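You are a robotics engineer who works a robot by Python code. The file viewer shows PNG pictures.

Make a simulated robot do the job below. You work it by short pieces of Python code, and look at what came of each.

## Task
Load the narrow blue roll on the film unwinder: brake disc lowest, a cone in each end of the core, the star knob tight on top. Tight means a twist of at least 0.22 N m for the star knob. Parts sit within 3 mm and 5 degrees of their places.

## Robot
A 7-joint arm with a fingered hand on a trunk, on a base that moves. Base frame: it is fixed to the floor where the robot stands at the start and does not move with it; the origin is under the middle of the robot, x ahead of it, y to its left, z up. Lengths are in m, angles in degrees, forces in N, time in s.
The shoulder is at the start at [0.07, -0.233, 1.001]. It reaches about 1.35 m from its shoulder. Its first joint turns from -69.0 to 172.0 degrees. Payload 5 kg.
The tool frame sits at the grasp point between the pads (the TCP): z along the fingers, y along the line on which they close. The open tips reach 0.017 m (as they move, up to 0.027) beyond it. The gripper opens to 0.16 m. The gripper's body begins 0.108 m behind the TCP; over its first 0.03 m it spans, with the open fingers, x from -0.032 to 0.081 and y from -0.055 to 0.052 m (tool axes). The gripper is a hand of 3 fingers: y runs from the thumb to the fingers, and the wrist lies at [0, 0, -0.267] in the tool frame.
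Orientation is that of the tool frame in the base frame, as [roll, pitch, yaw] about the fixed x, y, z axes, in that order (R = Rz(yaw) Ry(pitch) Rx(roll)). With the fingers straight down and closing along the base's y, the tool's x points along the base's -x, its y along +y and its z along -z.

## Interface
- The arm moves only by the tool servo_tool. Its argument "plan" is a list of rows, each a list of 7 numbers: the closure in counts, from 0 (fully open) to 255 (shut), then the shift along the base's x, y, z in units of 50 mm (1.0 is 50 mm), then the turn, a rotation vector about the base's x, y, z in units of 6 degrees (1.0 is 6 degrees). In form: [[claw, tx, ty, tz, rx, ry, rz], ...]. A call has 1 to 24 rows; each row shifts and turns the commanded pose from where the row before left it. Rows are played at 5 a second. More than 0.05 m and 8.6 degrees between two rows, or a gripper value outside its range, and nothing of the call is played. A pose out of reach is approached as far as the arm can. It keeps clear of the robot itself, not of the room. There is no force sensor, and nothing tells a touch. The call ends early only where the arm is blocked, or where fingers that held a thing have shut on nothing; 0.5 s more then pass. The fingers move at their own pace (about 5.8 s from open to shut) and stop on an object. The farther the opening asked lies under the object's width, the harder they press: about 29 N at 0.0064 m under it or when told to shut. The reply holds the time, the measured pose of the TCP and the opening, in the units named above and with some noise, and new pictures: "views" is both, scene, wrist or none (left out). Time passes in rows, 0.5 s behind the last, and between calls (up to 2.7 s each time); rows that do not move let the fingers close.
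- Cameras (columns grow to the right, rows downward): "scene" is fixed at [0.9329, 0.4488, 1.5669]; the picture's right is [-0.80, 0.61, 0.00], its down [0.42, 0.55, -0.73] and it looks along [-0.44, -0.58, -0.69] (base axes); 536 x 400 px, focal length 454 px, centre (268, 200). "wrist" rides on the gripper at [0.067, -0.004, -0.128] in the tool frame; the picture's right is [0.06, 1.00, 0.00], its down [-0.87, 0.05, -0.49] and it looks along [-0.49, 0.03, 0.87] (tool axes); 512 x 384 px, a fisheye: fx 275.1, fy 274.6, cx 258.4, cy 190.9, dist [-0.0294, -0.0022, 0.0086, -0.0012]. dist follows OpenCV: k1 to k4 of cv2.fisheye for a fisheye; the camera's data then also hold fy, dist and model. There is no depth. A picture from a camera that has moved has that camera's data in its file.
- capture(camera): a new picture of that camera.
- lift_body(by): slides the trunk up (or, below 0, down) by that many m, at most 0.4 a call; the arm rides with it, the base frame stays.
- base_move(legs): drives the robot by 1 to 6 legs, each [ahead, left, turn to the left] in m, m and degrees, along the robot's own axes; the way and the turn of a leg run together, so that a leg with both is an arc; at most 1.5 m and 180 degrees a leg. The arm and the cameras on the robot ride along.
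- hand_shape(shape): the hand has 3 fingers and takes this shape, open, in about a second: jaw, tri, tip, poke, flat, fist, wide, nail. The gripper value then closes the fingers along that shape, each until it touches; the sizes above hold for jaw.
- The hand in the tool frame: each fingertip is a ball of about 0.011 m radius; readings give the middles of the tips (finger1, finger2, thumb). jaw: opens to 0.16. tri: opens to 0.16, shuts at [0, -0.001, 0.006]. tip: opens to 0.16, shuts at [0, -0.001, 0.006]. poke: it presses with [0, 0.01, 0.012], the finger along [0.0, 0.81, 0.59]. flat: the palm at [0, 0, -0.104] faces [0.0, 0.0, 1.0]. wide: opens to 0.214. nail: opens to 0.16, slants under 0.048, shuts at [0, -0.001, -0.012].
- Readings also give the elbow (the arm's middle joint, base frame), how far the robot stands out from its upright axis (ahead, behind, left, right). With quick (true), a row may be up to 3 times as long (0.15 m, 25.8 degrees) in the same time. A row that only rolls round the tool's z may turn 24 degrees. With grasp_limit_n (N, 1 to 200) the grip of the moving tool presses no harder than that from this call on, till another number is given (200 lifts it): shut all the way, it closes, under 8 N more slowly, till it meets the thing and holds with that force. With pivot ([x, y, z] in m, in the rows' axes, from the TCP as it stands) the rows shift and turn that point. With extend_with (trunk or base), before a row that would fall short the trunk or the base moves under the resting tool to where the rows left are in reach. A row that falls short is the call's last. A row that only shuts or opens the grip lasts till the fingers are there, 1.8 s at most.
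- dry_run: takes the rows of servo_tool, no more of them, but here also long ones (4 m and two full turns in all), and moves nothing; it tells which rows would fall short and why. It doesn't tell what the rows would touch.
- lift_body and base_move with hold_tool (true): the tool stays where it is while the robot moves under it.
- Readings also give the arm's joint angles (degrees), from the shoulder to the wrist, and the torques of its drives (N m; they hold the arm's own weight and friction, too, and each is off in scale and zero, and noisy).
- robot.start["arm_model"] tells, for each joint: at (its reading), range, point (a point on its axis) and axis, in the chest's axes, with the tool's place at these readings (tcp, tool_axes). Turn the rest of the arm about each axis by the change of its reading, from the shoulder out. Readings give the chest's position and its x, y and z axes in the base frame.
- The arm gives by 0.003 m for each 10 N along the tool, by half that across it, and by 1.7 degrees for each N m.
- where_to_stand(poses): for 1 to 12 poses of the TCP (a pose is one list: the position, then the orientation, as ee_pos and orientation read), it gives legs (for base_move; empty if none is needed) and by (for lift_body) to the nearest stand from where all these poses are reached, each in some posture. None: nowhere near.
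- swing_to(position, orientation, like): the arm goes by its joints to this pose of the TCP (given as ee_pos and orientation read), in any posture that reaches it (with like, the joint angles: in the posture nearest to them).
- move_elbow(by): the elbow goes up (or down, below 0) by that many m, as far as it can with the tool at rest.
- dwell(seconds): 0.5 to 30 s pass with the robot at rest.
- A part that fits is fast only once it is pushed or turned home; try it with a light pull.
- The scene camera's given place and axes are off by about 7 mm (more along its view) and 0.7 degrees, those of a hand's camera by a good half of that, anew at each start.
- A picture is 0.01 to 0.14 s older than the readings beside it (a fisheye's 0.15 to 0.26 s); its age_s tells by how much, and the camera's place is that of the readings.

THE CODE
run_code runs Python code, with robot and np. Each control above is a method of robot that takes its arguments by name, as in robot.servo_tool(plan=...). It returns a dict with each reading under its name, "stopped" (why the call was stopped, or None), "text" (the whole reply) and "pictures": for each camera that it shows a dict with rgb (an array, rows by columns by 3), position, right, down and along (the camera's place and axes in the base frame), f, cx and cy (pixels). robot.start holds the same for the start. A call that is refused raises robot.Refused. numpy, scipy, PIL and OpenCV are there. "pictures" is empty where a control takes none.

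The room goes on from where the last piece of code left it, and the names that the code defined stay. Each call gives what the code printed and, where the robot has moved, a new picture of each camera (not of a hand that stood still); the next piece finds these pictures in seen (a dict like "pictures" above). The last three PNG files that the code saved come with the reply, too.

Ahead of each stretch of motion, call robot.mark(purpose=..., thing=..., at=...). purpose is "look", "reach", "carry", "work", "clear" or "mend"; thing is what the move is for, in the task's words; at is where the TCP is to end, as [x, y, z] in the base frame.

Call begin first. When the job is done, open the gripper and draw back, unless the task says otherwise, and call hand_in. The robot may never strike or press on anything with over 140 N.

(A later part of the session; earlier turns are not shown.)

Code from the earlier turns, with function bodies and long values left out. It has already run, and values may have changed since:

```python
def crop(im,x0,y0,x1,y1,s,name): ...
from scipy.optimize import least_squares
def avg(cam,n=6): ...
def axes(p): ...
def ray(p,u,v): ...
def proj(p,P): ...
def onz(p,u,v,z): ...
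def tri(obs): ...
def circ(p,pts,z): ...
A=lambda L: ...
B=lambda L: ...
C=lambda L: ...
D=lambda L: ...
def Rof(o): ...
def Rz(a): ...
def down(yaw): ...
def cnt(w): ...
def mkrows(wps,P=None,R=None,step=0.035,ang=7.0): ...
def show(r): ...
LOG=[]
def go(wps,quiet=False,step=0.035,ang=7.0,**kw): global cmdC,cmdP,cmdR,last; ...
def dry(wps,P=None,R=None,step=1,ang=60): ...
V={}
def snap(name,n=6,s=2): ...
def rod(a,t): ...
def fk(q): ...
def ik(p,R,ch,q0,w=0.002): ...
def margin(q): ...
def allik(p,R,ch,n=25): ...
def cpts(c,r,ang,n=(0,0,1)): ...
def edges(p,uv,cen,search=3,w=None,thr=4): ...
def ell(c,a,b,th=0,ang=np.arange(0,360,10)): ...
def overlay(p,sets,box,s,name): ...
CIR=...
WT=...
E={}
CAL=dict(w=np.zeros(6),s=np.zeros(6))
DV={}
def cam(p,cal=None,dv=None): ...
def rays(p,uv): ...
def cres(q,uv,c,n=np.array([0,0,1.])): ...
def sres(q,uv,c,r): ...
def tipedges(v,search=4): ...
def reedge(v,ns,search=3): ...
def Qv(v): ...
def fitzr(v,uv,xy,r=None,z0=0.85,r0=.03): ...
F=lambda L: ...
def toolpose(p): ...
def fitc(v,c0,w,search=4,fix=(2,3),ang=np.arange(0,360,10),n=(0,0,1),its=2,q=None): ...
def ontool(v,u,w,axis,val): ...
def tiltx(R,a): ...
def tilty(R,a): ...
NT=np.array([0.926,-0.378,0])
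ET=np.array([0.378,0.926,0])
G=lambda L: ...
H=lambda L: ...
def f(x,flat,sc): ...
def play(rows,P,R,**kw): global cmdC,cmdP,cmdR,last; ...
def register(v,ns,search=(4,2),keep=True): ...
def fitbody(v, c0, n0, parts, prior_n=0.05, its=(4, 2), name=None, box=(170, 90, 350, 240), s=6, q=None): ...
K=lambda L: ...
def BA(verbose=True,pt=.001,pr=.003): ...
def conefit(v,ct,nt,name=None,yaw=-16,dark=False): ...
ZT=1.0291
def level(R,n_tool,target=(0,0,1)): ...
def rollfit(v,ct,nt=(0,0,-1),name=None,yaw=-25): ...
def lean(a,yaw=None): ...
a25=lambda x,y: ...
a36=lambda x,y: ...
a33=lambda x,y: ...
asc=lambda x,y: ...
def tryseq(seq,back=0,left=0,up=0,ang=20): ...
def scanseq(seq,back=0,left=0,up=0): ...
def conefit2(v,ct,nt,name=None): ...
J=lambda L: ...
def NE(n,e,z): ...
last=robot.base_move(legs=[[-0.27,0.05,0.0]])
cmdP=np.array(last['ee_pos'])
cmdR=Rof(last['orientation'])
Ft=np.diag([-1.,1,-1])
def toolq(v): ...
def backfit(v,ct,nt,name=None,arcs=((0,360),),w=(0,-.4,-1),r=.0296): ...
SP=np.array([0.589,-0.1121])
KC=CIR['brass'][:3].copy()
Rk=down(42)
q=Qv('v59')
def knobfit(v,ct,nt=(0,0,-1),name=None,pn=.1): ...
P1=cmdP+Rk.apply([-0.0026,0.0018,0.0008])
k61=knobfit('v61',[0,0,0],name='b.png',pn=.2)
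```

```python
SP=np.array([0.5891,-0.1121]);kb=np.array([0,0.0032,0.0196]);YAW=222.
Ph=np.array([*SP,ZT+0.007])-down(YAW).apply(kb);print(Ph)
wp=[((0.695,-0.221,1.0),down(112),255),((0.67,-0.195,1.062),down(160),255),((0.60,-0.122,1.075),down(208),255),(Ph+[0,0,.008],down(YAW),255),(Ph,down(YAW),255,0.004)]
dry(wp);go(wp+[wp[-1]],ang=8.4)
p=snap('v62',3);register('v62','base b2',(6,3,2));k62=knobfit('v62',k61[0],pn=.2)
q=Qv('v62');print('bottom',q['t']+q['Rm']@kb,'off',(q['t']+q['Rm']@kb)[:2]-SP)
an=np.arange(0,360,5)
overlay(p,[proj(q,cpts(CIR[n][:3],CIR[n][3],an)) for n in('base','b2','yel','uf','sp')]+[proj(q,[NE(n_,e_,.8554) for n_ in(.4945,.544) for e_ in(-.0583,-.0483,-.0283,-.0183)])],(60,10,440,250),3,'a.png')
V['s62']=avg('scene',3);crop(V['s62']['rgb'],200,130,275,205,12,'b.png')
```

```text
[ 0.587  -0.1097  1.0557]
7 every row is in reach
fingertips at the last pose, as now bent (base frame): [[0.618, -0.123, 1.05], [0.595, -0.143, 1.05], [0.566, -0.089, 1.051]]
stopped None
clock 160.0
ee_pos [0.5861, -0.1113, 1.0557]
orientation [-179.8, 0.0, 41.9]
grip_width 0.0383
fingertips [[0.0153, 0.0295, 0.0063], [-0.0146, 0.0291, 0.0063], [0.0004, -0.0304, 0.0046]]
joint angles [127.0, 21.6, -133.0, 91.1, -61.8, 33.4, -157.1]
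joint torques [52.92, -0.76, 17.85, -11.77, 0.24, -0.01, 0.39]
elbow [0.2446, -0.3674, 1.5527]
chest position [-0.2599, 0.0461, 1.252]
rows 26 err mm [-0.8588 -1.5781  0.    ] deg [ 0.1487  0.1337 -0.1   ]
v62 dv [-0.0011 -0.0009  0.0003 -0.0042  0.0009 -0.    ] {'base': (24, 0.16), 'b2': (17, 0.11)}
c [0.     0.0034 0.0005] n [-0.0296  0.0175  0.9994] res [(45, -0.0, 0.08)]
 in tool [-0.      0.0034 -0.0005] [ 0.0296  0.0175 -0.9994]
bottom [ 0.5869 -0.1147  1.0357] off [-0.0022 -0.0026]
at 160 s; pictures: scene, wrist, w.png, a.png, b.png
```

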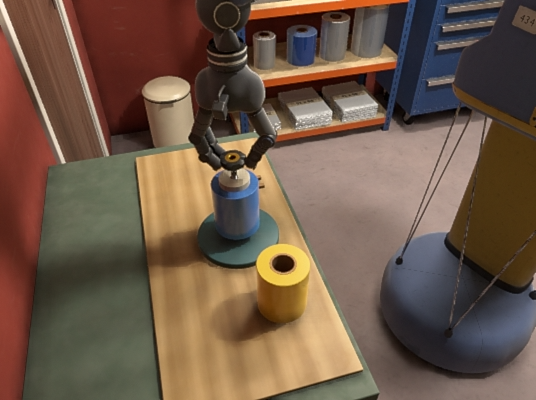

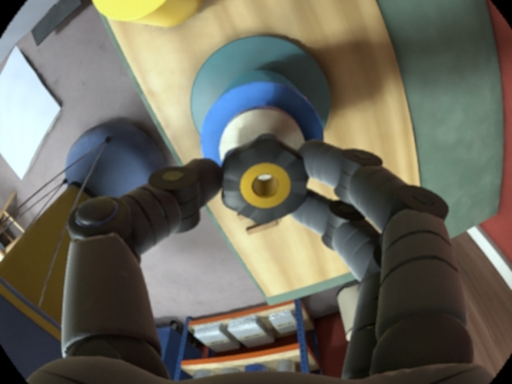

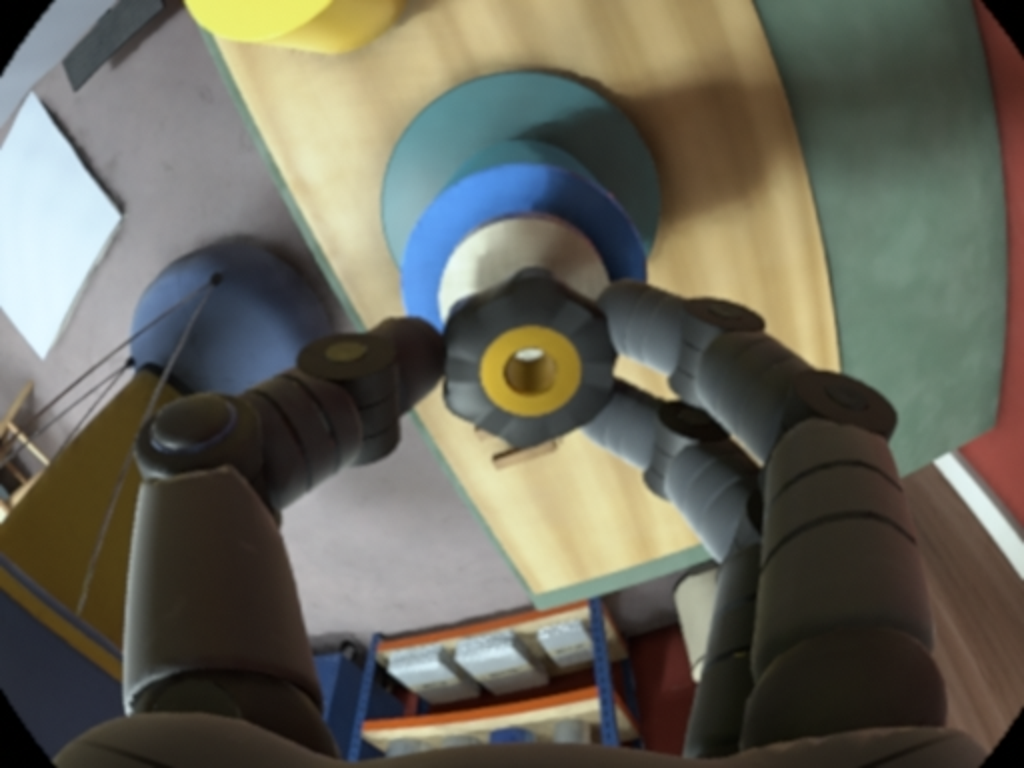

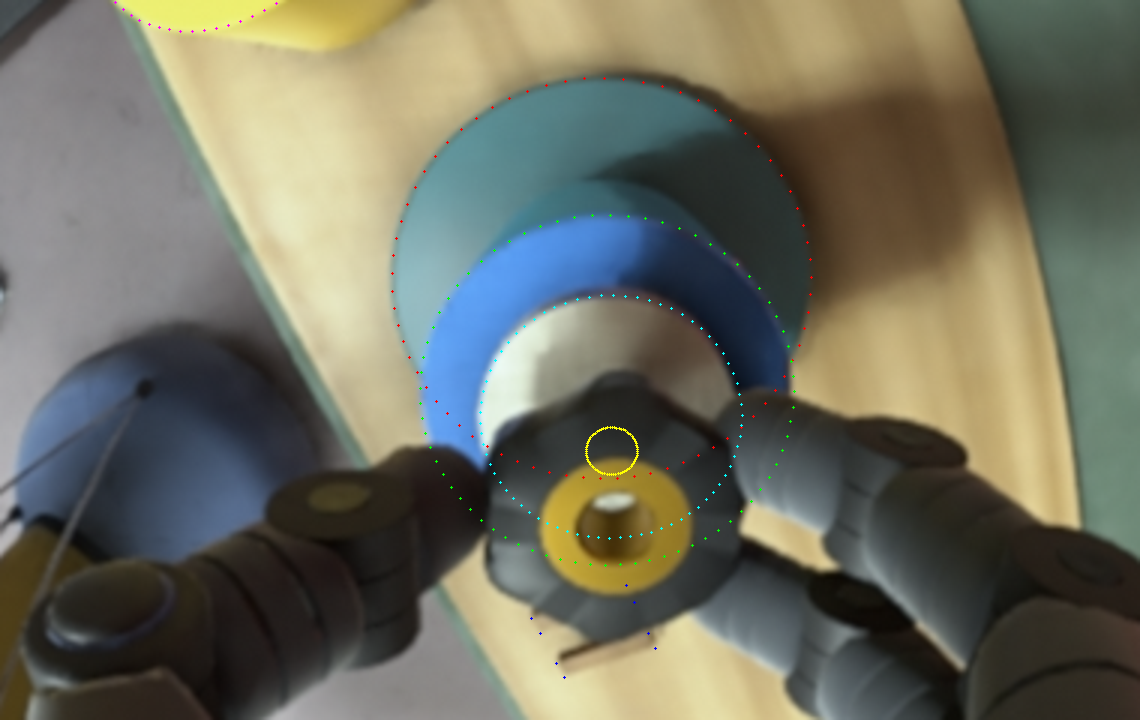

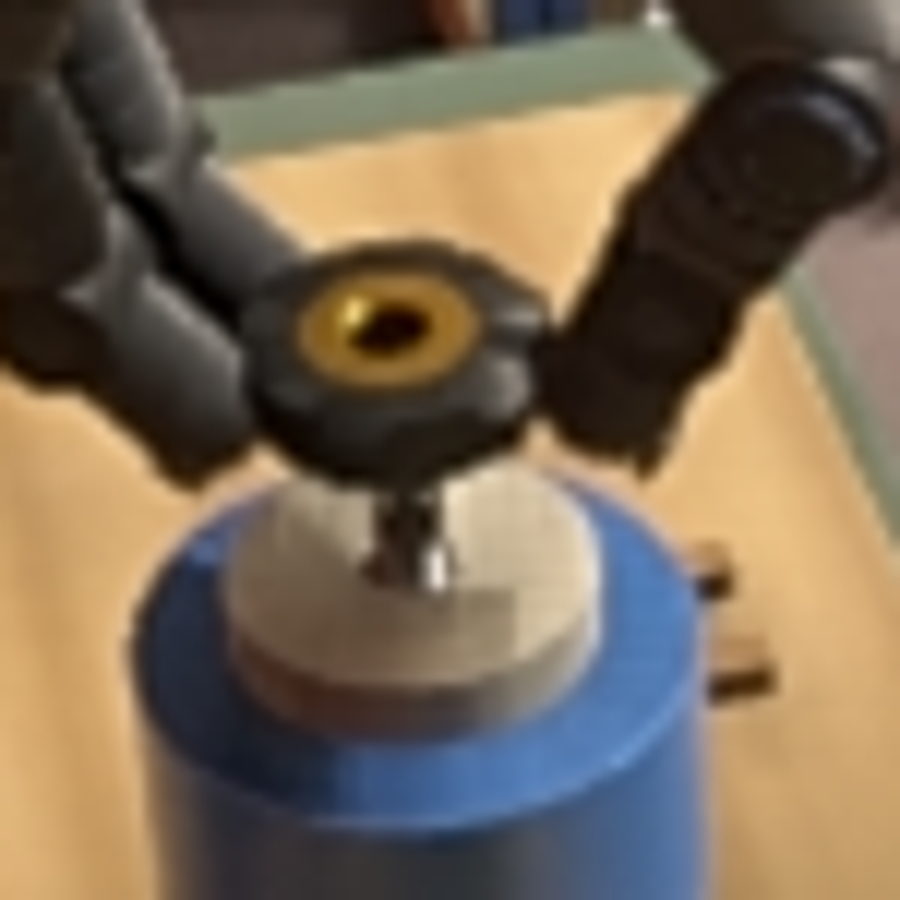

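```python
register('v62','base b2 yel',(2,));BA(False);q=Qv('v62');print(CAL['w'],DV['v62'],CIR['sp'])
k62=knobfit('v62',k61[0],pn=.01);top=q['t']+q['Rm']@k62[0];print('wrist top',top,top[:2]-SP)
c,uv,e=fitc('s62',[*top,.0134],(-1,0,.5),3);print('scene',c,e,c[:2]-SP)
uw=fitc('v62',[*top,.0134],(-1,0,.5),3)[1];qs=Qv('s62')
s=least_squares(lambda x:np.r_[cres(q,uw,x),cres(qs,uv,x)],[*top,.0134],x_scale=1e-3,loss='soft_l1',f_scale=.3);print('joint',s.x,s.x[:2]-SP)
```

```text
v62 dv [-0.001  -0.0009  0.0008 -0.0037  0.0013 -0.0016] {'base': (24, 0.19), 'b2': (17, 0.1), 'yel': (10, 0.15)}
[ 0.0021 -0.0008 -0.0005 -0.0021  0.0005 -0.0002] [-0.0007 -0.0007  0.0007 -0.003   0.0008 -0.0013] [ 0.5894 -0.1121  1.0289  0.0052]
c [0.0001 0.0034 0.0006] n [-0.0172  0.008   0.9998] res [(45, 0.01, 0.09)]
 in tool [-0.0001  0.0034 -0.0006] [ 0.0172  0.008  -0.9998]
wrist top [ 0.5874 -0.1147  1.0564] [-0.0017 -0.0026]
scene [ 0.589  -0.115   1.0564  0.0134] 0.05979960742197296 [-0.0001 -0.0029]
joint [ 0.5873 -0.1149  1.0559  0.0135] [-0.0018 -0.0028]
at 160 s; pictures: none, as the robot has not moved
```

```python
def knobstate(v,reg='base b2 yel',scene=False):
    p=snap(v,2);register(v,reg,(5,3,2));q=Qv(v)
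    k=knobfit(v,KT[0],pn=.02);top=q['t']+q['Rm']@k[0];print(v,'knob top',top,'off',top[:2]-SP,'true-read',q['t']-p['ee']);return top,k
KT=[k61[0]]
R=down(YAW);P1=cmdP+[0.0018,0.0026,-0.0035]
go([(P1,R,255,0.003),(P1,R,255)],quiet=True)
top,k=knobstate('v63');off=top[:2]-SP
if np.linalg.norm(off)<0.002:
    P1=cmdP-np.r_[0.7*off,0.0075]
    go([(P1,R,255,0.0026),(P1,R,255)])
    top,k=knobstate('v64');crop(V['v64']['rgb'],200,100,330,240,7,'a.png')
```

```text
rows 3 err mm [-1.1588 -1.2781 -0.1   ] deg [ 0.1487  0.1337 -0.1   ]
v63 dv [ 0.0003 -0.001  -0.0002 -0.0043  0.0018 -0.0027] {'base': (25, 0.2), 'b2': (19, 0.23), 'yel': (11, 0.09)}
c [0.0002 0.0034 0.0003] n [-0.0257  0.0098  0.9996] res [(45, 0.0, 0.1)]
 in tool [-0.0002  0.0034 -0.0003] [ 0.0257  0.0098 -0.9996]
v63 knob top [ 0.59   -0.1122  1.0515] off [ 0.0009 -0.0001] true-read [ 0.0003 -0.0011 -0.0009]
stopped None
clock 161.7
ee_pos [0.5882, -0.1085, 1.0432]
orientation [-179.7, 0.0, 41.8]
grip_width 0.0384
fingertips [[0.0153, 0.0295, 0.0063], [-0.0146, 0.0291, 0.0063], [0.0004, -0.0304, 0.0046]]
joint angles [126.1, 21.4, -133.0, 90.9, -61.4, 32.8, -156.8]
joint torques [52.45, -1.13, 18.26, -13.53, 0.76, -0.51, 0.27]
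elbow [0.2494, -0.3621, 1.5442]
chest position [-0.2603, 0.0461, 1.252]
rows 4 err mm [ 0.0827 -1.4477 -1.5   ] deg [ 0.2233  0.2003 -0.2   ]
v64 dv [-0.0009 -0.0015  0.001  -0.0046  0.0009 -0.0024] {'base': (24, 0.16), 'b2': (18, 0.65), 'yel': (11, 0.07)}
c [0.0001 0.0034 0.0004] n [-0.0279  0.0112  0.9995] res [(45, -0.0, 0.1)]
 in tool [-0.0001  0.0034 -0.0004] [ 0.0279  0.0112 -0.9995]
v64 knob top [ 0.589  -0.1124  1.0444] off [-0.0001 -0.0003] true-read [-0.0014 -0.0012  0.0007]
at 162 s; pictures: scene, wrist, w.png, a.png
```

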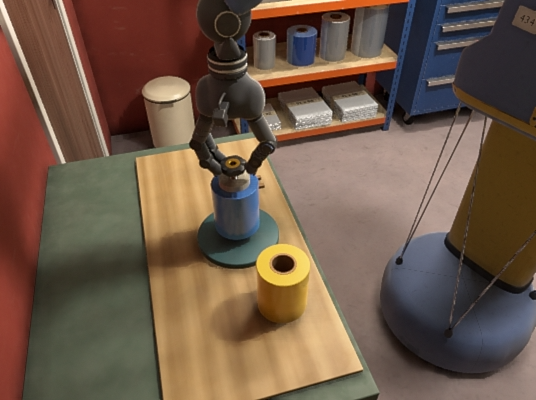

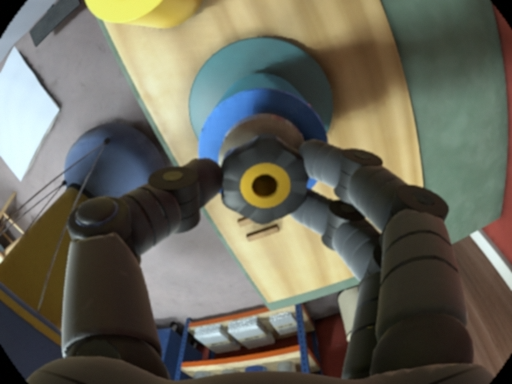

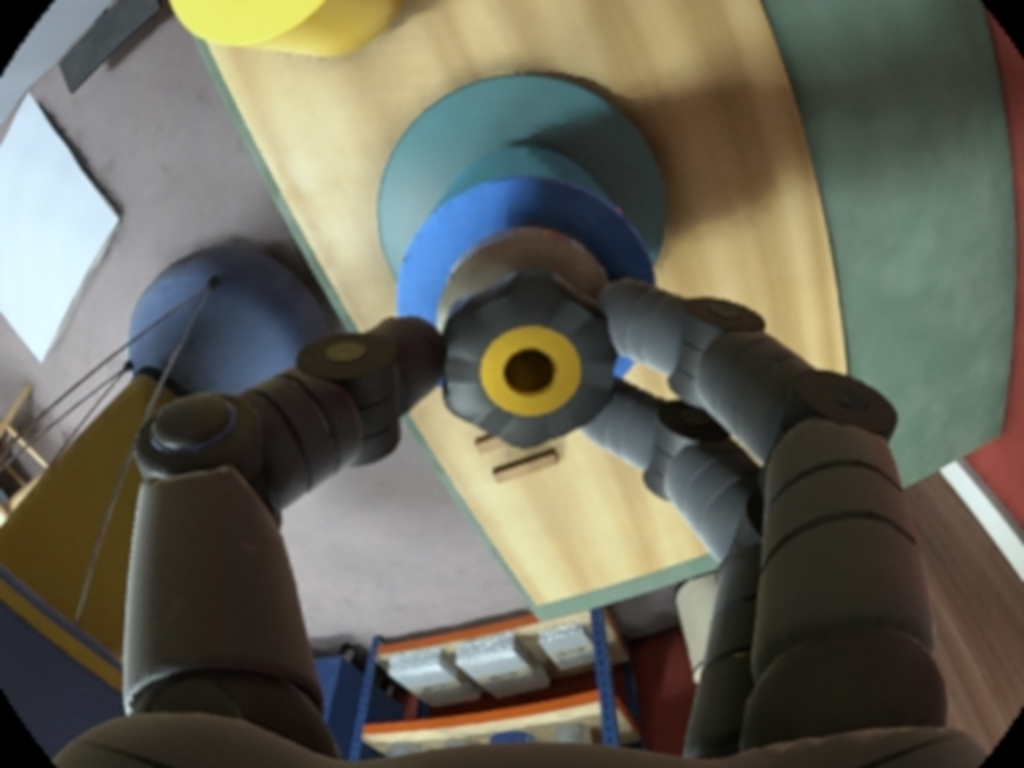

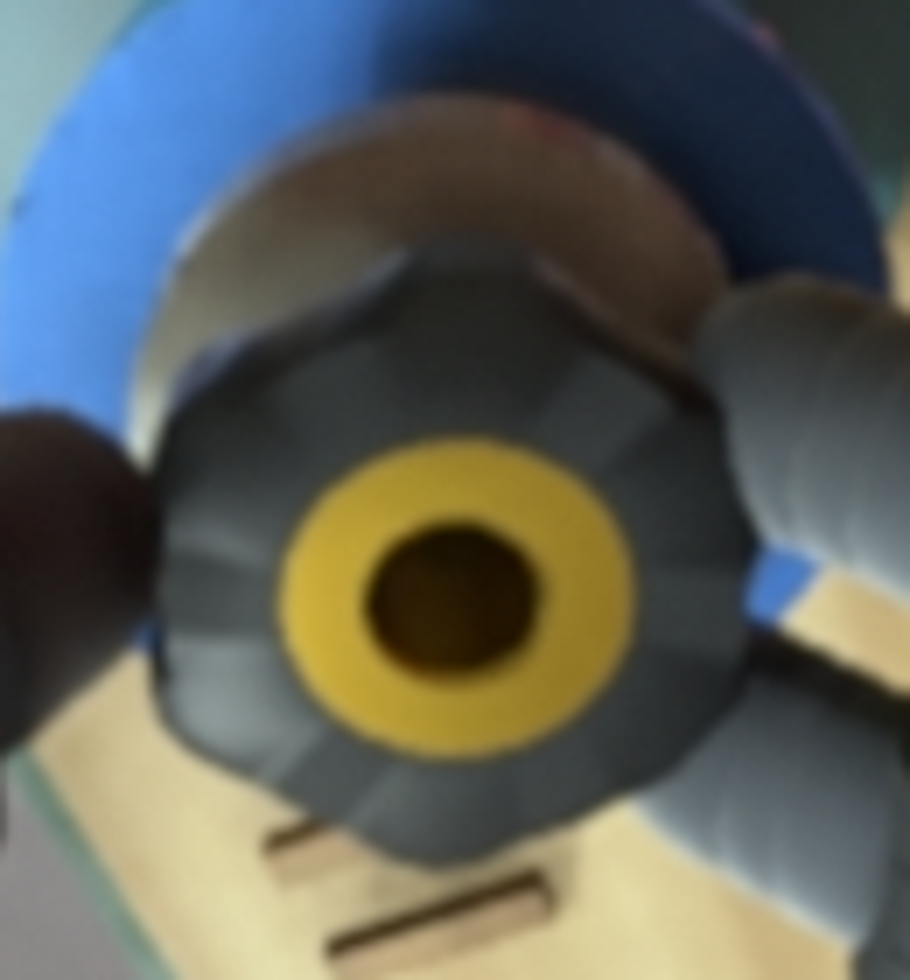

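```python
def brief(): print('z err',round((last['ee_pos'][2]-cmdP[2])*1000,1),'tq',last['joint torques'],'q7',last['joint angles'][6],'w',last['grip_width'])
for i in range(3):
    P1=cmdP-[0,0,0.003]
    go([(P1,R,255,0.003)],quiet=True);brief()
    top,k=knobstate('v65%d'%i)
    if top[2]-cmdP[2]>0.0018 or last['joint torques'][0]<49: break
```

```text
rows 1 err mm [-0.1173 -1.1477 -0.5   ] deg [ 0.2233  0.2003 -0.2   ]
z err -0.5 tq [52.31, -1.33, 17.28, -13.23, 1.07, -0.65, 0.27] q7 -156.7 w 0.0384
v650 dv [-0.0005 -0.0015  0.0009 -0.0042  0.0007 -0.0026] {'base': (26, 0.21), 'b2': (18, 0.38), 'yel': (11, 0.1)}
c [0.     0.0033 0.0007] n [-0.0397  0.0129  0.9991] res [(45, 0.0, 0.1)]
 in tool [-0.      0.0033 -0.0007] [ 0.0397  0.0129 -0.9991]
v650 knob top [ 0.5893 -0.1122  1.0429] off [ 0.0002 -0.0001] true-read [-0.0009 -0.0015  0.001 ]
rows 1 err mm [-0.4173 -2.0477  1.    ] deg [ 0.1489  0.1336 -0.2   ]
z err 1.0 tq [50.57, -0.75, 16.35, -13.51, 1.08, -0.68, 0.43] q7 -156.6 w 0.0384
v651 dv [-0.0005 -0.0012 -0.0014 -0.0041  0.0034 -0.0031] {'base': (26, 0.27), 'b2': (19, 0.37), 'yel': (9, 0.05)}
c [0.001  0.0029 0.0007] n [-0.0027  0.0009  1.    ] res [(45, 0.01, 0.08)]
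 in tool [-0.001   0.0029 -0.0007] [ 0.0027  0.0009 -1.    ]
v651 knob top [ 0.5877 -0.1131  1.0385] off [-0.0014 -0.001 ] true-read [-0.0012 -0.0012 -0.0019]
rows 1 err mm [-0.4173 -2.0477  3.7   ] deg [ 0.1412 -0.0076 -0.1999]
z err 3.7 tq [46.13, -1.81, 16.07, -12.58, 1.24, -0.75, 0.26] q7 -156.6 w 0.0383
v652 dv [-0.0009 -0.0013 -0.0009 -0.0047  0.0006 -0.0044] {'base': (25, 0.21), 'b2': (18, 0.41), 'yel': (10, 0.09)}
c [0.0008 0.0028 0.0009] n [-0.0074 -0.001   1.    ] res [(45, 0.0, 0.1)]
 in tool [-0.0008  0.0028 -0.0009] [ 0.0074 -0.001  -1.    ]
v652 knob top [ 0.5873 -0.1129  1.0389] off [-0.0018 -0.0008] true-read [-0.0016 -0.0013 -0.0014]
at 163 s; pictures: scene, wrist, w.png
```

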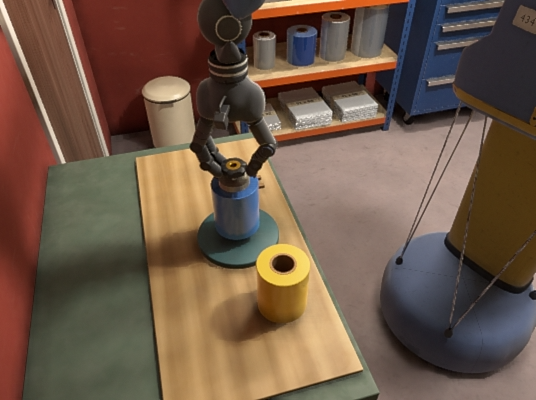

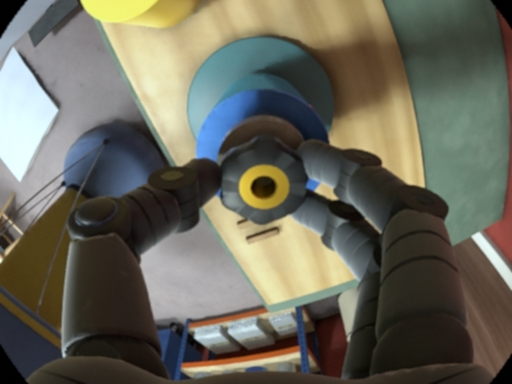

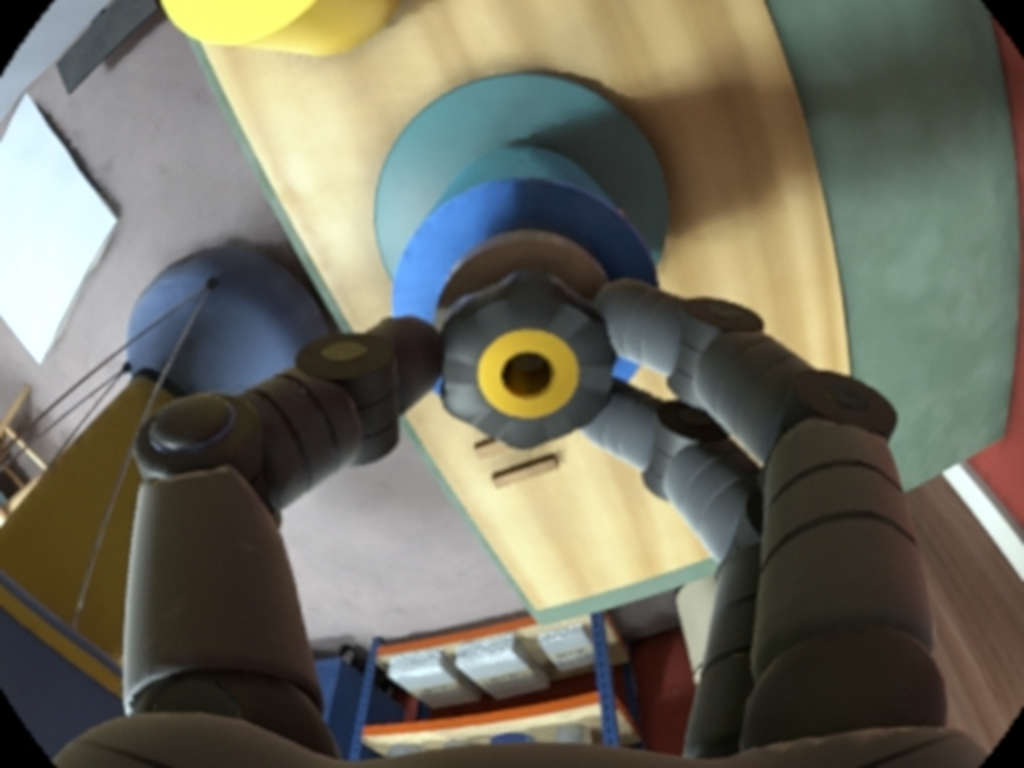

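```python
robot.mark(purpose='work',thing='star knob',at=[0.589,-0.112,1.033])
def turn(y0,y1,c0,c1,z0,z1,off,cl=255,stepdeg=8.3,settle=True,**kw):
    n=int(np.ceil(abs(y1-y0)/stepdeg));wp=[]
    for i in range(1,n+1):
        t=i/n;Ri=down(y0+(y1-y0)*t);c=np.array(c0)+(np.array(c1)-np.array(c0))*t
        wp.append((np.array([*c,z0+(z1-z0)*t])-Ri.apply([*off,0]),Ri,cl))
    if settle: wp.append(wp[-1])
    go(wp,ang=8.55,quiet=True,**kw);brief()
turn(222,42,(0.5888,-0.1099),(0.5889,-0.1108),1.0365,1.0355,(0,0.0032));YAW=42
top,k=knobstate('v66')
```

```text
rows 23 err mm [1.2588 0.2781 2.3   ] deg [ 0.2752 -0.1558  0.1003]
z err 2.3 tq [50.15, 0.07, 16.04, -7.79, -1.59, 0.81, 0.29] q7 17.6 w 0.0383
v66 dv [-0.0012 -0.0003 -0.0017 -0.0024  0.0041 -0.0018] {'base': (27, 0.13), 'b2': (24, 0.17), 'yel': (7, 1.22)}
c [0.0008 0.0029 0.0011] n [0.0061 0.0103 0.9999] res [(45, -0.0, 0.02)]
 in tool [-0.0008  0.0029 -0.0011] [-0.0061  0.0103 -0.9999]
v66 knob top [ 0.5898 -0.1106  1.0368] off [0.0007 0.0015] true-read [-0.0011 -0.0004 -0.0021]
at 168 s; pictures: scene, wrist, w.png
```

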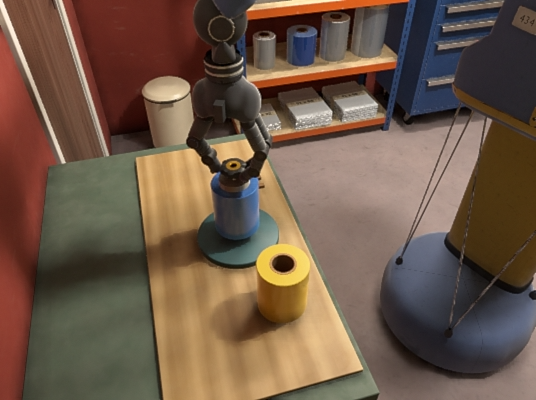

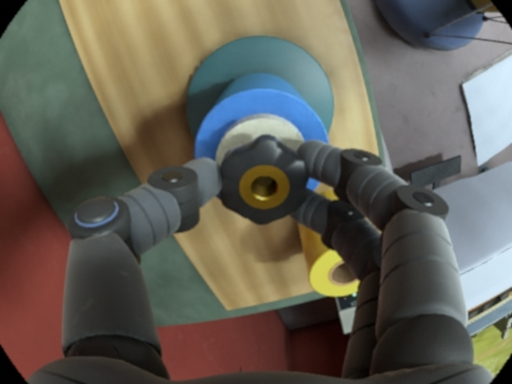

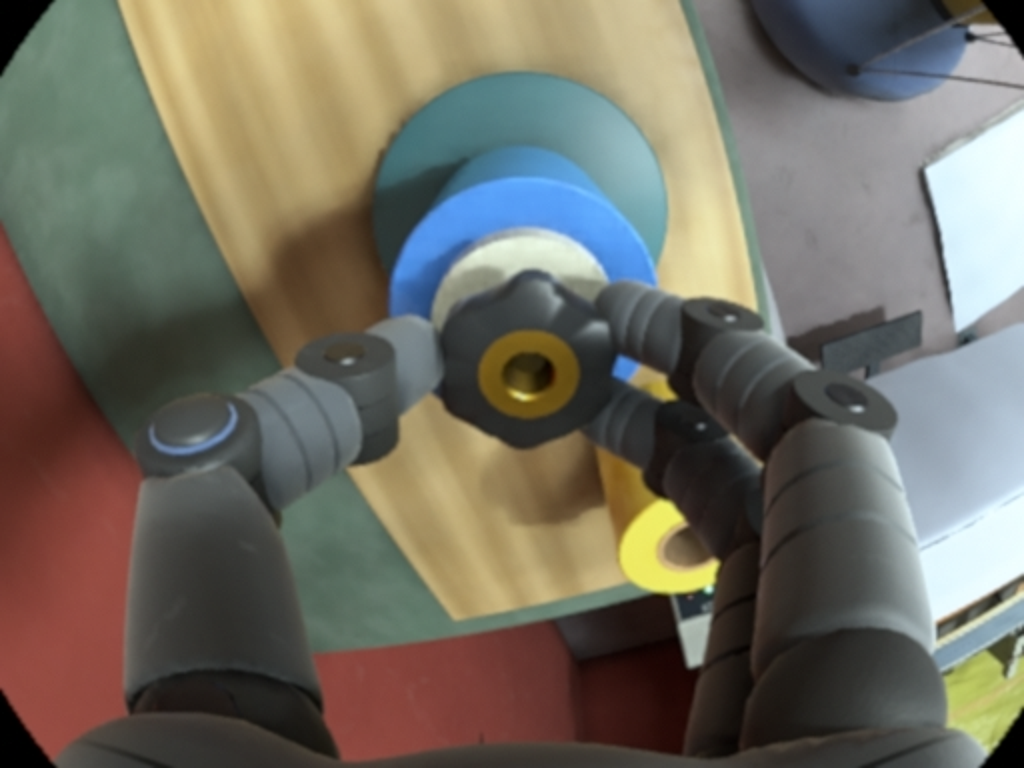

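```python
import inspect
print(cmdP, cmdR.as_euler('xyz',degrees=True) if hasattr(cmdR,'as_euler') else cmdR)
print(last['text'])
knobstate('k_res')
```

```text
[ 0.591  -0.1132  1.0355] [-180.    0. -138.]
clock: 167.9
ee_pos: [0.5923, -0.1129, 1.0378]
orientation: [179.9, 0.3, -137.9]
grip_width: 0.0383
shape: jaw
fingertips: [[0.0155, 0.0285, 0.0058], [-0.0148, 0.0286, 0.0062], [0.0007, -0.031, 0.0049]]
joint angles: [118.7, 25.9, -120.2, 88.6, -73.6, 25.7, 17.6]
joint torques: [50.15, 0.07, 16.04, -7.79, -1.59, 0.81, 0.29]
elbow: [0.2683, -0.3982, 1.4844]
joints allow a turn about the tool's z of: [150.0, -200.0]
trunk travel left (down, up): [-0.642, 0.298]
robot x, y, heading: [-0.2685, 0.0544, 0.2]
stands out: [0.924, 0.28, 0.28, 0.553]
chest position: [-0.2597, 0.0467, 1.2501]
chest axes: [[1.0, 0.0009, -0.0053], [-0.0009, 1.0, 0.0031], [0.0053, -0.0031, 1.0]]
k_res dv [-0.0013 -0.0002 -0.0019 -0.003   0.0037 -0.002 ] {'base': (27, 0.19), 'b2': (24, 0.24), 'yel': (7, 0.98)}
c [0.0009 0.0029 0.0009] n [0.0074 0.0055 1.    ] res [(45, 0.01, 0.1)]
 in tool [-0.0009  0.0029 -0.0009] [-0.0074  0.0055 -1.    ]
k_res knob top [ 0.5898 -0.1105  1.0363] off [0.0007 0.0016] true-read [-0.0012 -0.0003 -0.0023]
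at 168 s; pictures: w.png
```

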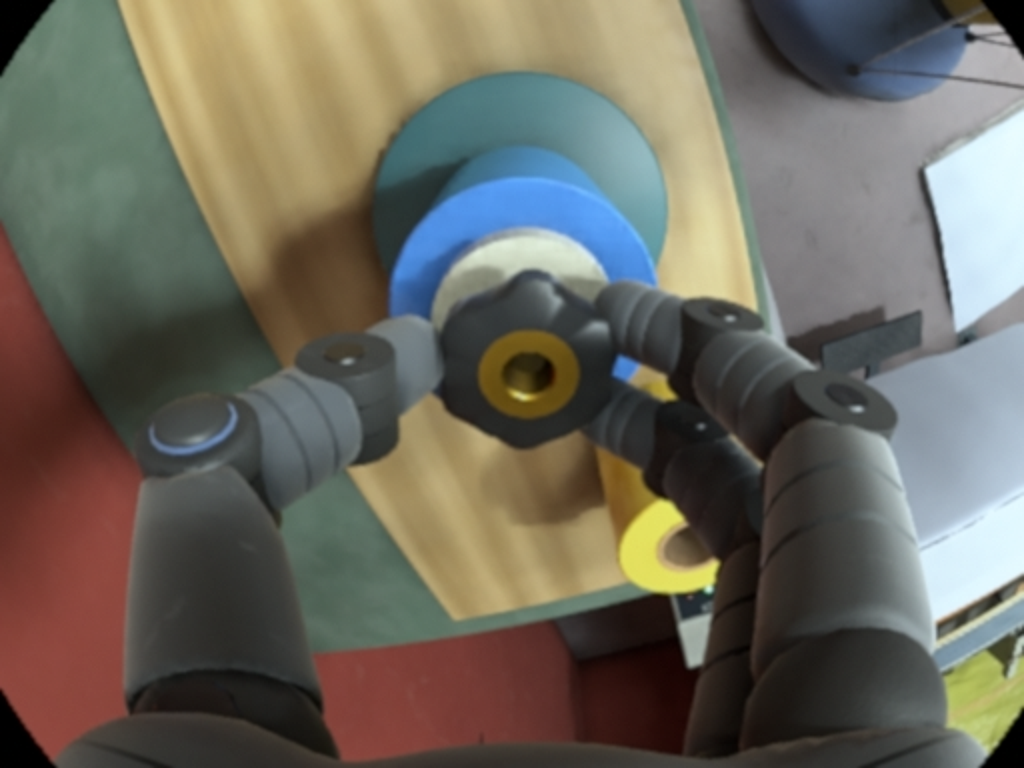

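```python
am=robot.start['arm_model']
from scipy.spatial.transform import Rotation as Rt
def chain(r):
    pts=[np.array(p) for p in am['point']];ax=[np.array(a) for a in am['axis']];tcp=np.array(am['tcp']);TA=np.array(am['tool_axes'])
    dq=np.radians(np.array(r['joint angles'])-am['at'])
    for i in range(7):
        Ri=Rt.from_rotvec(ax[i]/np.linalg.norm(ax[i])*dq[i])
        for j in range(i+1,7): pts[j]=pts[i]+Ri.apply(pts[j]-pts[i]);ax[j]=Ri.apply(ax[j])
        tcp=pts[i]+Ri.apply(tcp-pts[i]);TA=Ri.apply(TA)
    C=np.array(r['chest axes']).T;c=np.array(r['chest position'])
    pts=[c+C@p for p in pts];ax=[C@a for a in ax];tcp=c+C@tcp
    Jv=np.array([np.cross(a,tcp-p) for a,p in zip(ax,pts)])
    return Jv,np.array(ax),tcp
for r in LOG[-7:]:
    Jv,ax,t=chain(r);tq=np.array(r['joint torques'])
    F=np.linalg.solve(Jv[4:6,:2],tq[4:6])
    print(r['clock'],'model tcp',t,'F by hand (xy)',F,'tool',Rof(r['orientation']).inv().apply([*F,0])[:2])
print(Jv,ax)
# no-load, tool down, other yaws
for r in LOG:
    try:
        R_=Rof(r['orientation'])
        if R_.apply([0,0,1])[2]<-.9995:
            Jv,ax,t=chain(r);tq=np.array(r['joint torques']);F=np.linalg.solve(Jv[4:6,:2],tq[4:6])
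            print(r['clock'],r['orientation'][2],np.round(F,1),np.round(R_.inv().apply([*F,0])[:2],1),tq[6])
    except Exception as e: pass
```

```text
160.0 model tcp [ 0.583  -0.1065  1.0592] F by hand (xy) [0.3553 0.6696] tool [ 0.7117 -0.2611]
160.7 model tcp [ 0.586  -0.1049  1.0569] F by hand (xy) [0.1116 0.6789] tool [ 0.5364 -0.4308]
161.7 model tcp [ 0.5845 -0.1045  1.048 ] F by hand (xy) [2.7388 1.3599] tool [2.9481 0.8117]
162.1 model tcp [ 0.5845 -0.1039  1.0458] F by hand (xy) [3.6241 2.0183] tool [4.0469 0.911 ]
162.7 model tcp [ 0.5836 -0.1049  1.0425] F by hand (xy) [3.7309 1.9972] tool [4.1125 0.9979]
163.2 model tcp [ 0.584  -0.1048  1.0415] F by hand (xy) [4.1753 2.343 ] tool [4.6743 1.0364]
167.9 model tcp [ 0.5897 -0.1088  1.0408] F by hand (xy) [-5.0185 -2.5733] tool [5.4488 1.4552]
[[ 0.21    0.0021  0.7819]
 [ 0.0637 -0.5864  0.0358]
 [ 0.0604  0.5031  0.3971]
 [-0.4488  0.1756 -0.207 ]
 [ 0.1687  0.289   0.0004]
 [-0.2304  0.1345 -0.001 ]
 [ 0.      0.0001  0.    ]] [[ 0.0009 -1.      0.0024]
 [ 0.4779 -0.0017 -0.8785]
 [ 0.7906 -0.4351  0.4309]
 [-0.2203  0.4544  0.8632]
 [ 0.7766 -0.4538  0.4371]
 [ 0.5041  0.8637  0.0012]
 [ 0.0039 -0.0009 -1.    ]]
18.9 154.8 [-0.8  0.4] [0.9 0. ] 0.33
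20.9 150.1 [-0.8  0.6] [1.  0.2] 0.38
22.3 150.0 [ 0. -0.] [-0.  0.] 0.23
23.0 150.0 [-1.2 -0.2] [ 0.9 -0.7] 0.28
23.7 150.1 [0.  1.7] [0.8 1.5] 0.46
24.8 150.2 [-0.8  0.4] [ 0.9 -0.1] 0.35
26.4 150.2 [-1.  -0.1] [ 0.8 -0.6] 0.29
29.6 150.0 [-0.7  0.7] [0.9 0.3] 0.26
31.0 150.0 [0.1 0.7] [0.3 0.7] 0.41
32.6 150.0 [-0.3  0.1] [ 0.4 -0. ] 0.34
33.5 150.1 [1.6 2.4] [-0.1  2.9] 0.58
34.6 150.1 [-0.6 -0.6] [ 0.2 -0.8] 0.27
45.2 150.0 [-0.5  0.5] [0.7 0.2] 0.36
45.6 150.1 [-0.9  0.6] [1.1 0.1] 0.36
46.3 146.9 [-0.2 -0.2] [ 0.1 -0.3] 0.47
48.4 135.1 [-1.7  2. ] [2.6 0.2] 0.24
49.8 159.4 [-0.5  1. ] [0.8 0.7] 0.44
54.9 -64.7 [-1.1  0.5] [-0.9  0.8] 0.26
58.6 -48.8 [0.4 1. ] [-0.5 -1. ] 0.37
60.7 -42.9 [-0.6  1.6] [-1.6 -0.8] 0.3
63.8 -168.6 [-0.3  0.4] [0.2 0.4] 0.38
64.9 -168.7 [ 0.4 -0.2] [-0.4 -0.3] 0.54
65.9 -168.6 [-0.8  0.5] [0.7 0.6] 0.44
69.9 155.4 [-0.8  0.1] [ 0.8 -0.3] 0.18
71.1 155.4 [-2.4  1.5] [2.8 0.4] 0.23
72.2 155.4 [-0.7  0.5] [0.9 0.1] 0.49
73.8 155.3 [-1.   0.4] [ 1.  -0.1] 0.28
76.5 155.3 [-0.9  0.7] [1.1 0.2] 0.37
79.3 163.9 [-0.5  0.4] [0.6 0.3] 0.33
80.6 163.9 [-0.8  0.8] [1.  0.6] 0.29
81.7 163.9 [-0.4  1. ] [0.7 0.8] 0.34
82.7 164.0 [-1.   0.7] [1.2 0.4] 0.27
86.4 155.0 [-0.8  0.7] [1.  0.3] 0.28
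87.6 155.0 [-0.4  0.9] [0.7 0.7] 0.45
88.3 155.1 [-0.6  0.8] [0.9 0.4] 0.44
89.7 155.1 [-0.2  1. ] [0.6 0.8] 0.39
91.6 155.1 [-2.   2.1] [2.6 1.1] 0.35
94.4 155.1 [-1.   0.1] [ 1.  -0.3] 0.45
96.9 155.2 [-0.8  0.8] [1.  0.4] 0.3
98.0 155.1 [-0.4 -0.2] [ 0.3 -0.3] 0.57
100.4 155.1 [0.3 1.4] [0.3 1.4] 0.35
101.3 155.2 [-1.   0.8] [1.2 0.3] 0.15
104.9 155.0 [-0.5  1.8] [1.2 1.4] 0.37
107.2 155.2 [0.5 0.1] [-0.4  0.3] 0.39
107.7 155.2 [-0.8  1.7] [1.5 1.2] 0.44
109.5 157.8 [-1.1  0.4] [ 1.1 -0.1] 0.29
125.3 157.9 [-0.7  0.6] [0.9 0.3] 0.34
140.4 154.9 [-0.5  1.1] [0.9 0.8] 0.45
141.0 154.9 [-0.4  0.8] [0.7 0.5] 0.6
141.9 154.9 [-0.9  1.9] [1.6 1.3] 0.45
142.5 154.9 [-0.9  1.1] [1.3 0.6] 0.21
144.2 154.9 [-1.6 -0.7] [ 1.2 -1.3] 0.32
146.3 154.9 [-0.6  0.5] [0.7 0.2] 0.35
148.4 154.9 [0.5 0.3] [-0.3  0.5] 0.29
151.4 -137.8 [-0.6  1.3] [-0.4  1.3] 0.32
153.2 -137.8 [-0.3  1.2] [-0.6  1.1] 0.32
154.3 -137.8 [-1.   1.3] [-0.1  1.6] 0.21
159.5 42.0 [-0.5  1. ] [ 0.3 -1.1] 0.31
160.0 41.9 [0.4 0.7] [ 0.7 -0.3] 0.39
160.7 41.9 [0.1 0.7] [ 0.5 -0.4] 0.43
161.7 41.8 [2.7 1.4] [2.9 0.8] 0.27
162.1 41.8 [3.6 2. ] [4.  0.9] 0.27
162.7 41.8 [3.7 2. ] [4.1 1. ] 0.43
163.2 41.8 [4.2 2.3] [4.7 1. ] 0.26
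167.9 -137.9 [-5.  -2.6] [5.4 1.5] 0.29
at 168 s; pictures: none, as the robot has not moved
```

```python
def fxy(r=None):
    r=r or last;Jv,ax,t=chain(r);tq=np.array(r['joint torques']);F=np.linalg.solve(Jv[4:6,:2],tq[4:6])-[-.4,.7]
    print('F by hand',np.round(F,1),'tool',np.round(Rof(r['orientation']).inv().apply([*F,0])[:2],1),'tips',r['fingertips'])
C=(0.589,-0.1107);OFF=(0.001,0.0034)
robot.mark(purpose='work',thing='star knob',at=[0.586,-0.111,1.0345])
turn(42,-102,C,C,1.0358,1.0345,OFF);fxy();print(last['joints allow a turn about the tool\'s z of'] if 'joints allow a turn about the tool\'s z of' in last else last['text'])
knobstate('k_m102');
```

```text
rows 19 err mm [-0.7664 -0.6288  2.5   ] deg [ 0.1751 -0.1391  0.1998]
z err 2.5 tq [48.47, 1.47, 15.49, -8.57, -0.78, -0.02, 0.55] q7 162.3 w 0.0383
F by hand [-0.7 -2.8] tool [-2.8 -0.1] tips [[0.0143, 0.03, 0.0061], [-0.0148, 0.0286, 0.0062], [0.0005, -0.0302, 0.0052]]
[10.0, -340.0]
k_m102 dv [ 0.0002 -0.0004 -0.0011 -0.0011 -0.0031 -0.    ] {'base': (25, 0.11), 'b2': (21, 0.1)}
c [0.0003 0.0035 0.001 ] n [-0.0048  0.0031  1.    ] res [(45, 0.0, 0.09)]
 in tool [-0.0003  0.0035 -0.001 ] [ 0.0048  0.0031 -1.    ]
k_m102 knob top [ 0.5887 -0.1133  1.0367] off [-0.0004 -0.0012] true-read [ 0.0006 -0.0007 -0.0013]
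at 172 s; pictures: scene, wrist, w.png
```

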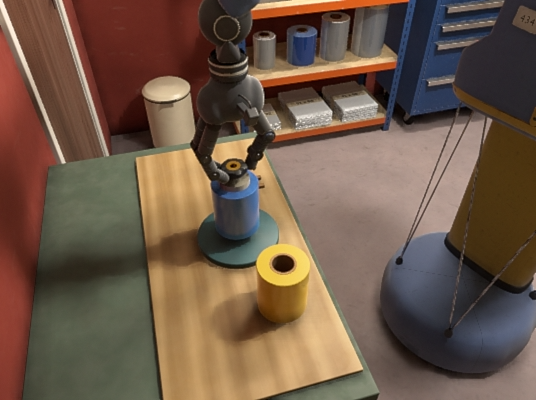

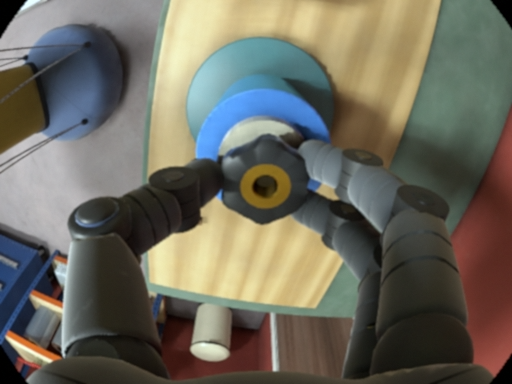

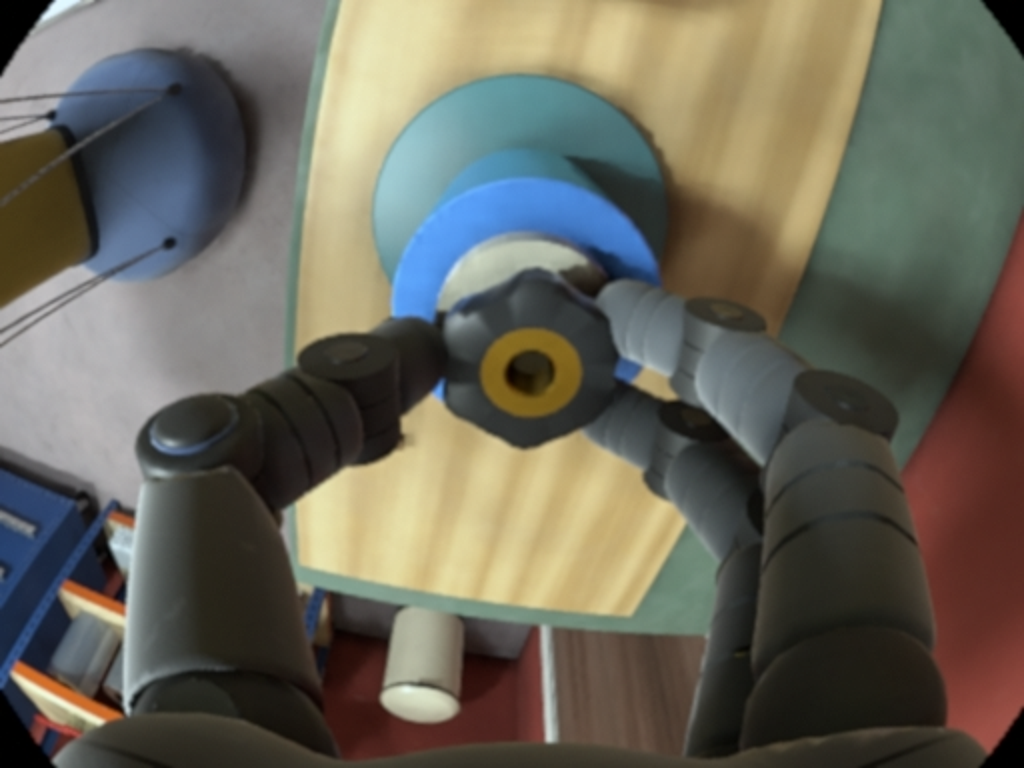

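```python
r=robot.capture(camera='scene');print([k for k in r.keys()]);print(r['text'])
s=avg('scene',10);crop(s['rgb'],200,140,270,210,12,'s1.png')
crop(V['k_m102']['rgb'],225,145,305,225,10,'w1.png');crop(V['k_res']['rgb'],225,145,305,225,10,'w2.png')
```

```text
['stopped', 'text', 'taken', 'pictures']
taken
at 172 s; pictures: s1.png, w1.png, w2.png
```

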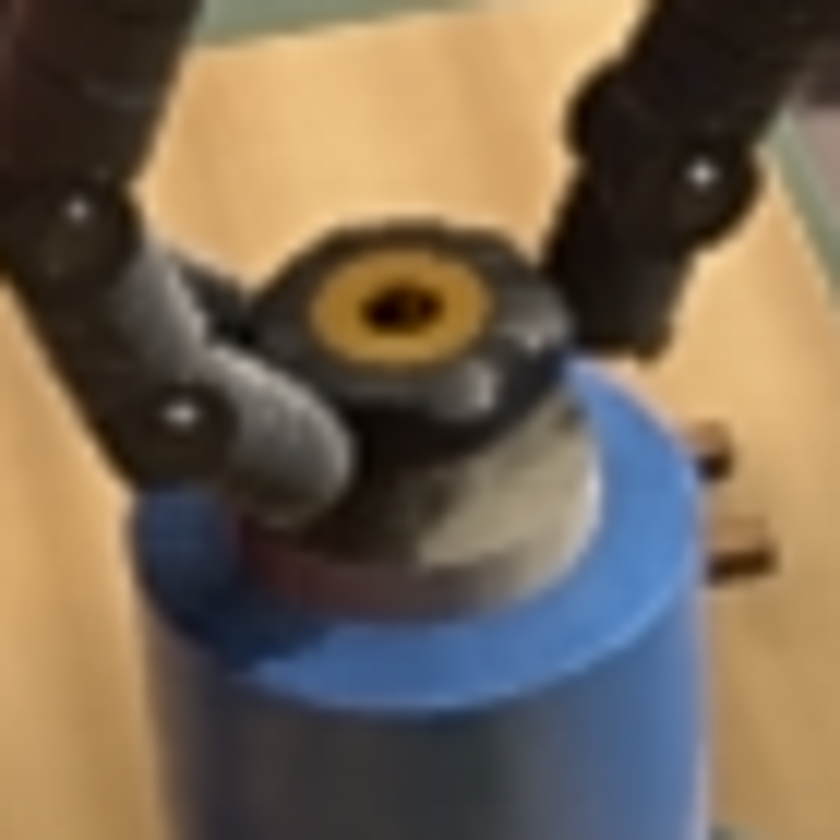

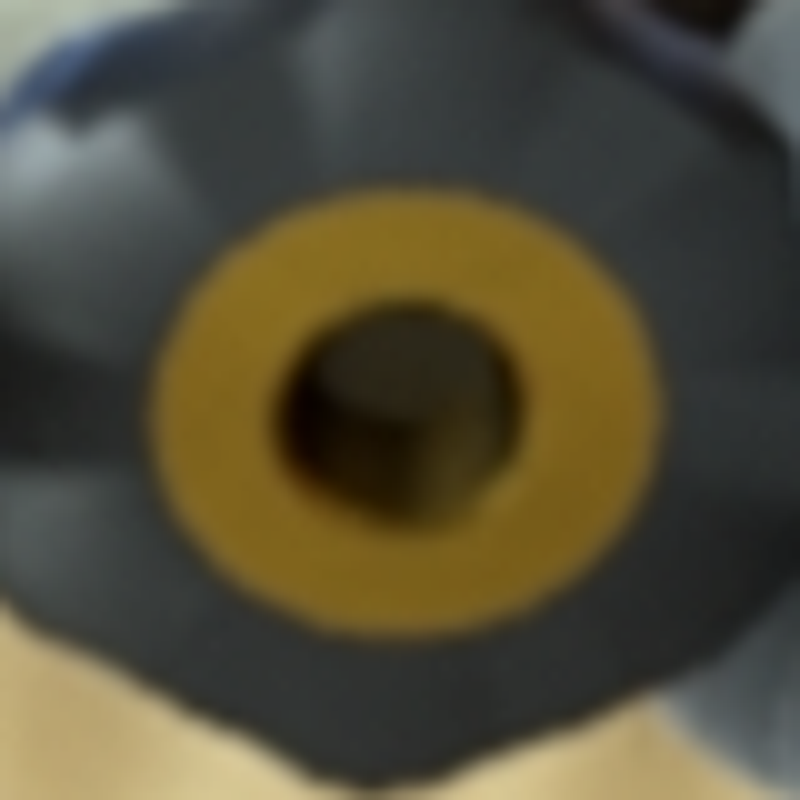

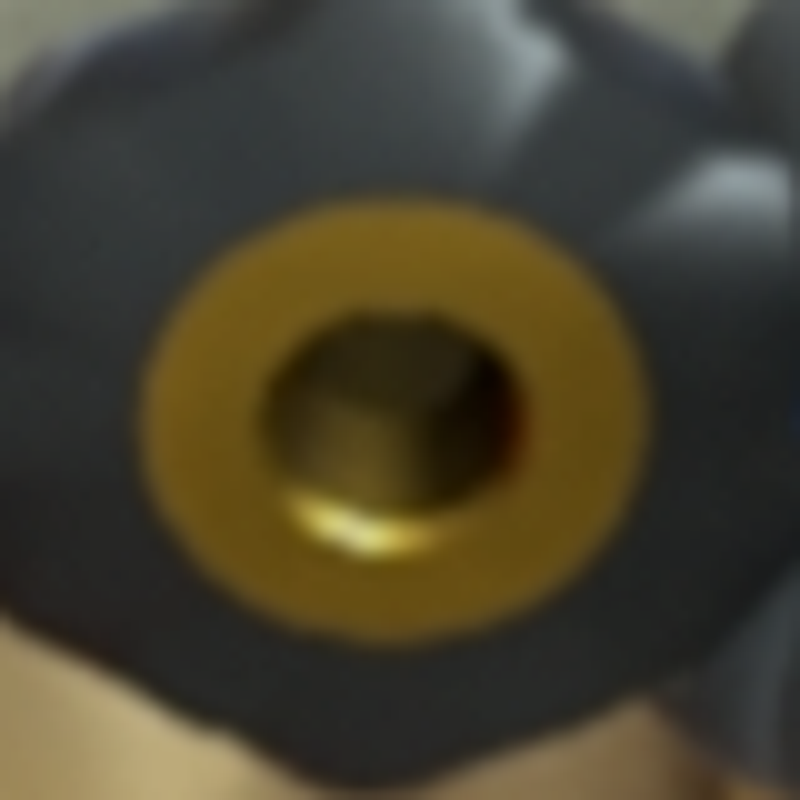

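```python
robot.mark(purpose='reach',thing='star knob',at=[0.589,-0.1107,1.038])
op=cnt(.062)
R0=down(-102);P1=np.array([*C,1.038])
rows=[[float(op),0,0,0,0,0,0]]
r2,P,R=mkrows([(P1,R0,op)]);rows+=r2
rows+=[[float(op),0,0,0,0,0,22/6]]*15
print(len(rows),op)
d=robot.dry_run(plan=rows);print(d['text'])
```

```text
17 156.1875
every row is in reach
fingertips at the last pose, as now bent (base frame): [[0.621, -0.121, 1.032], [0.6, -0.143, 1.032], [0.566, -0.092, 1.033]]
at 172 s; pictures: scene, wrist
```

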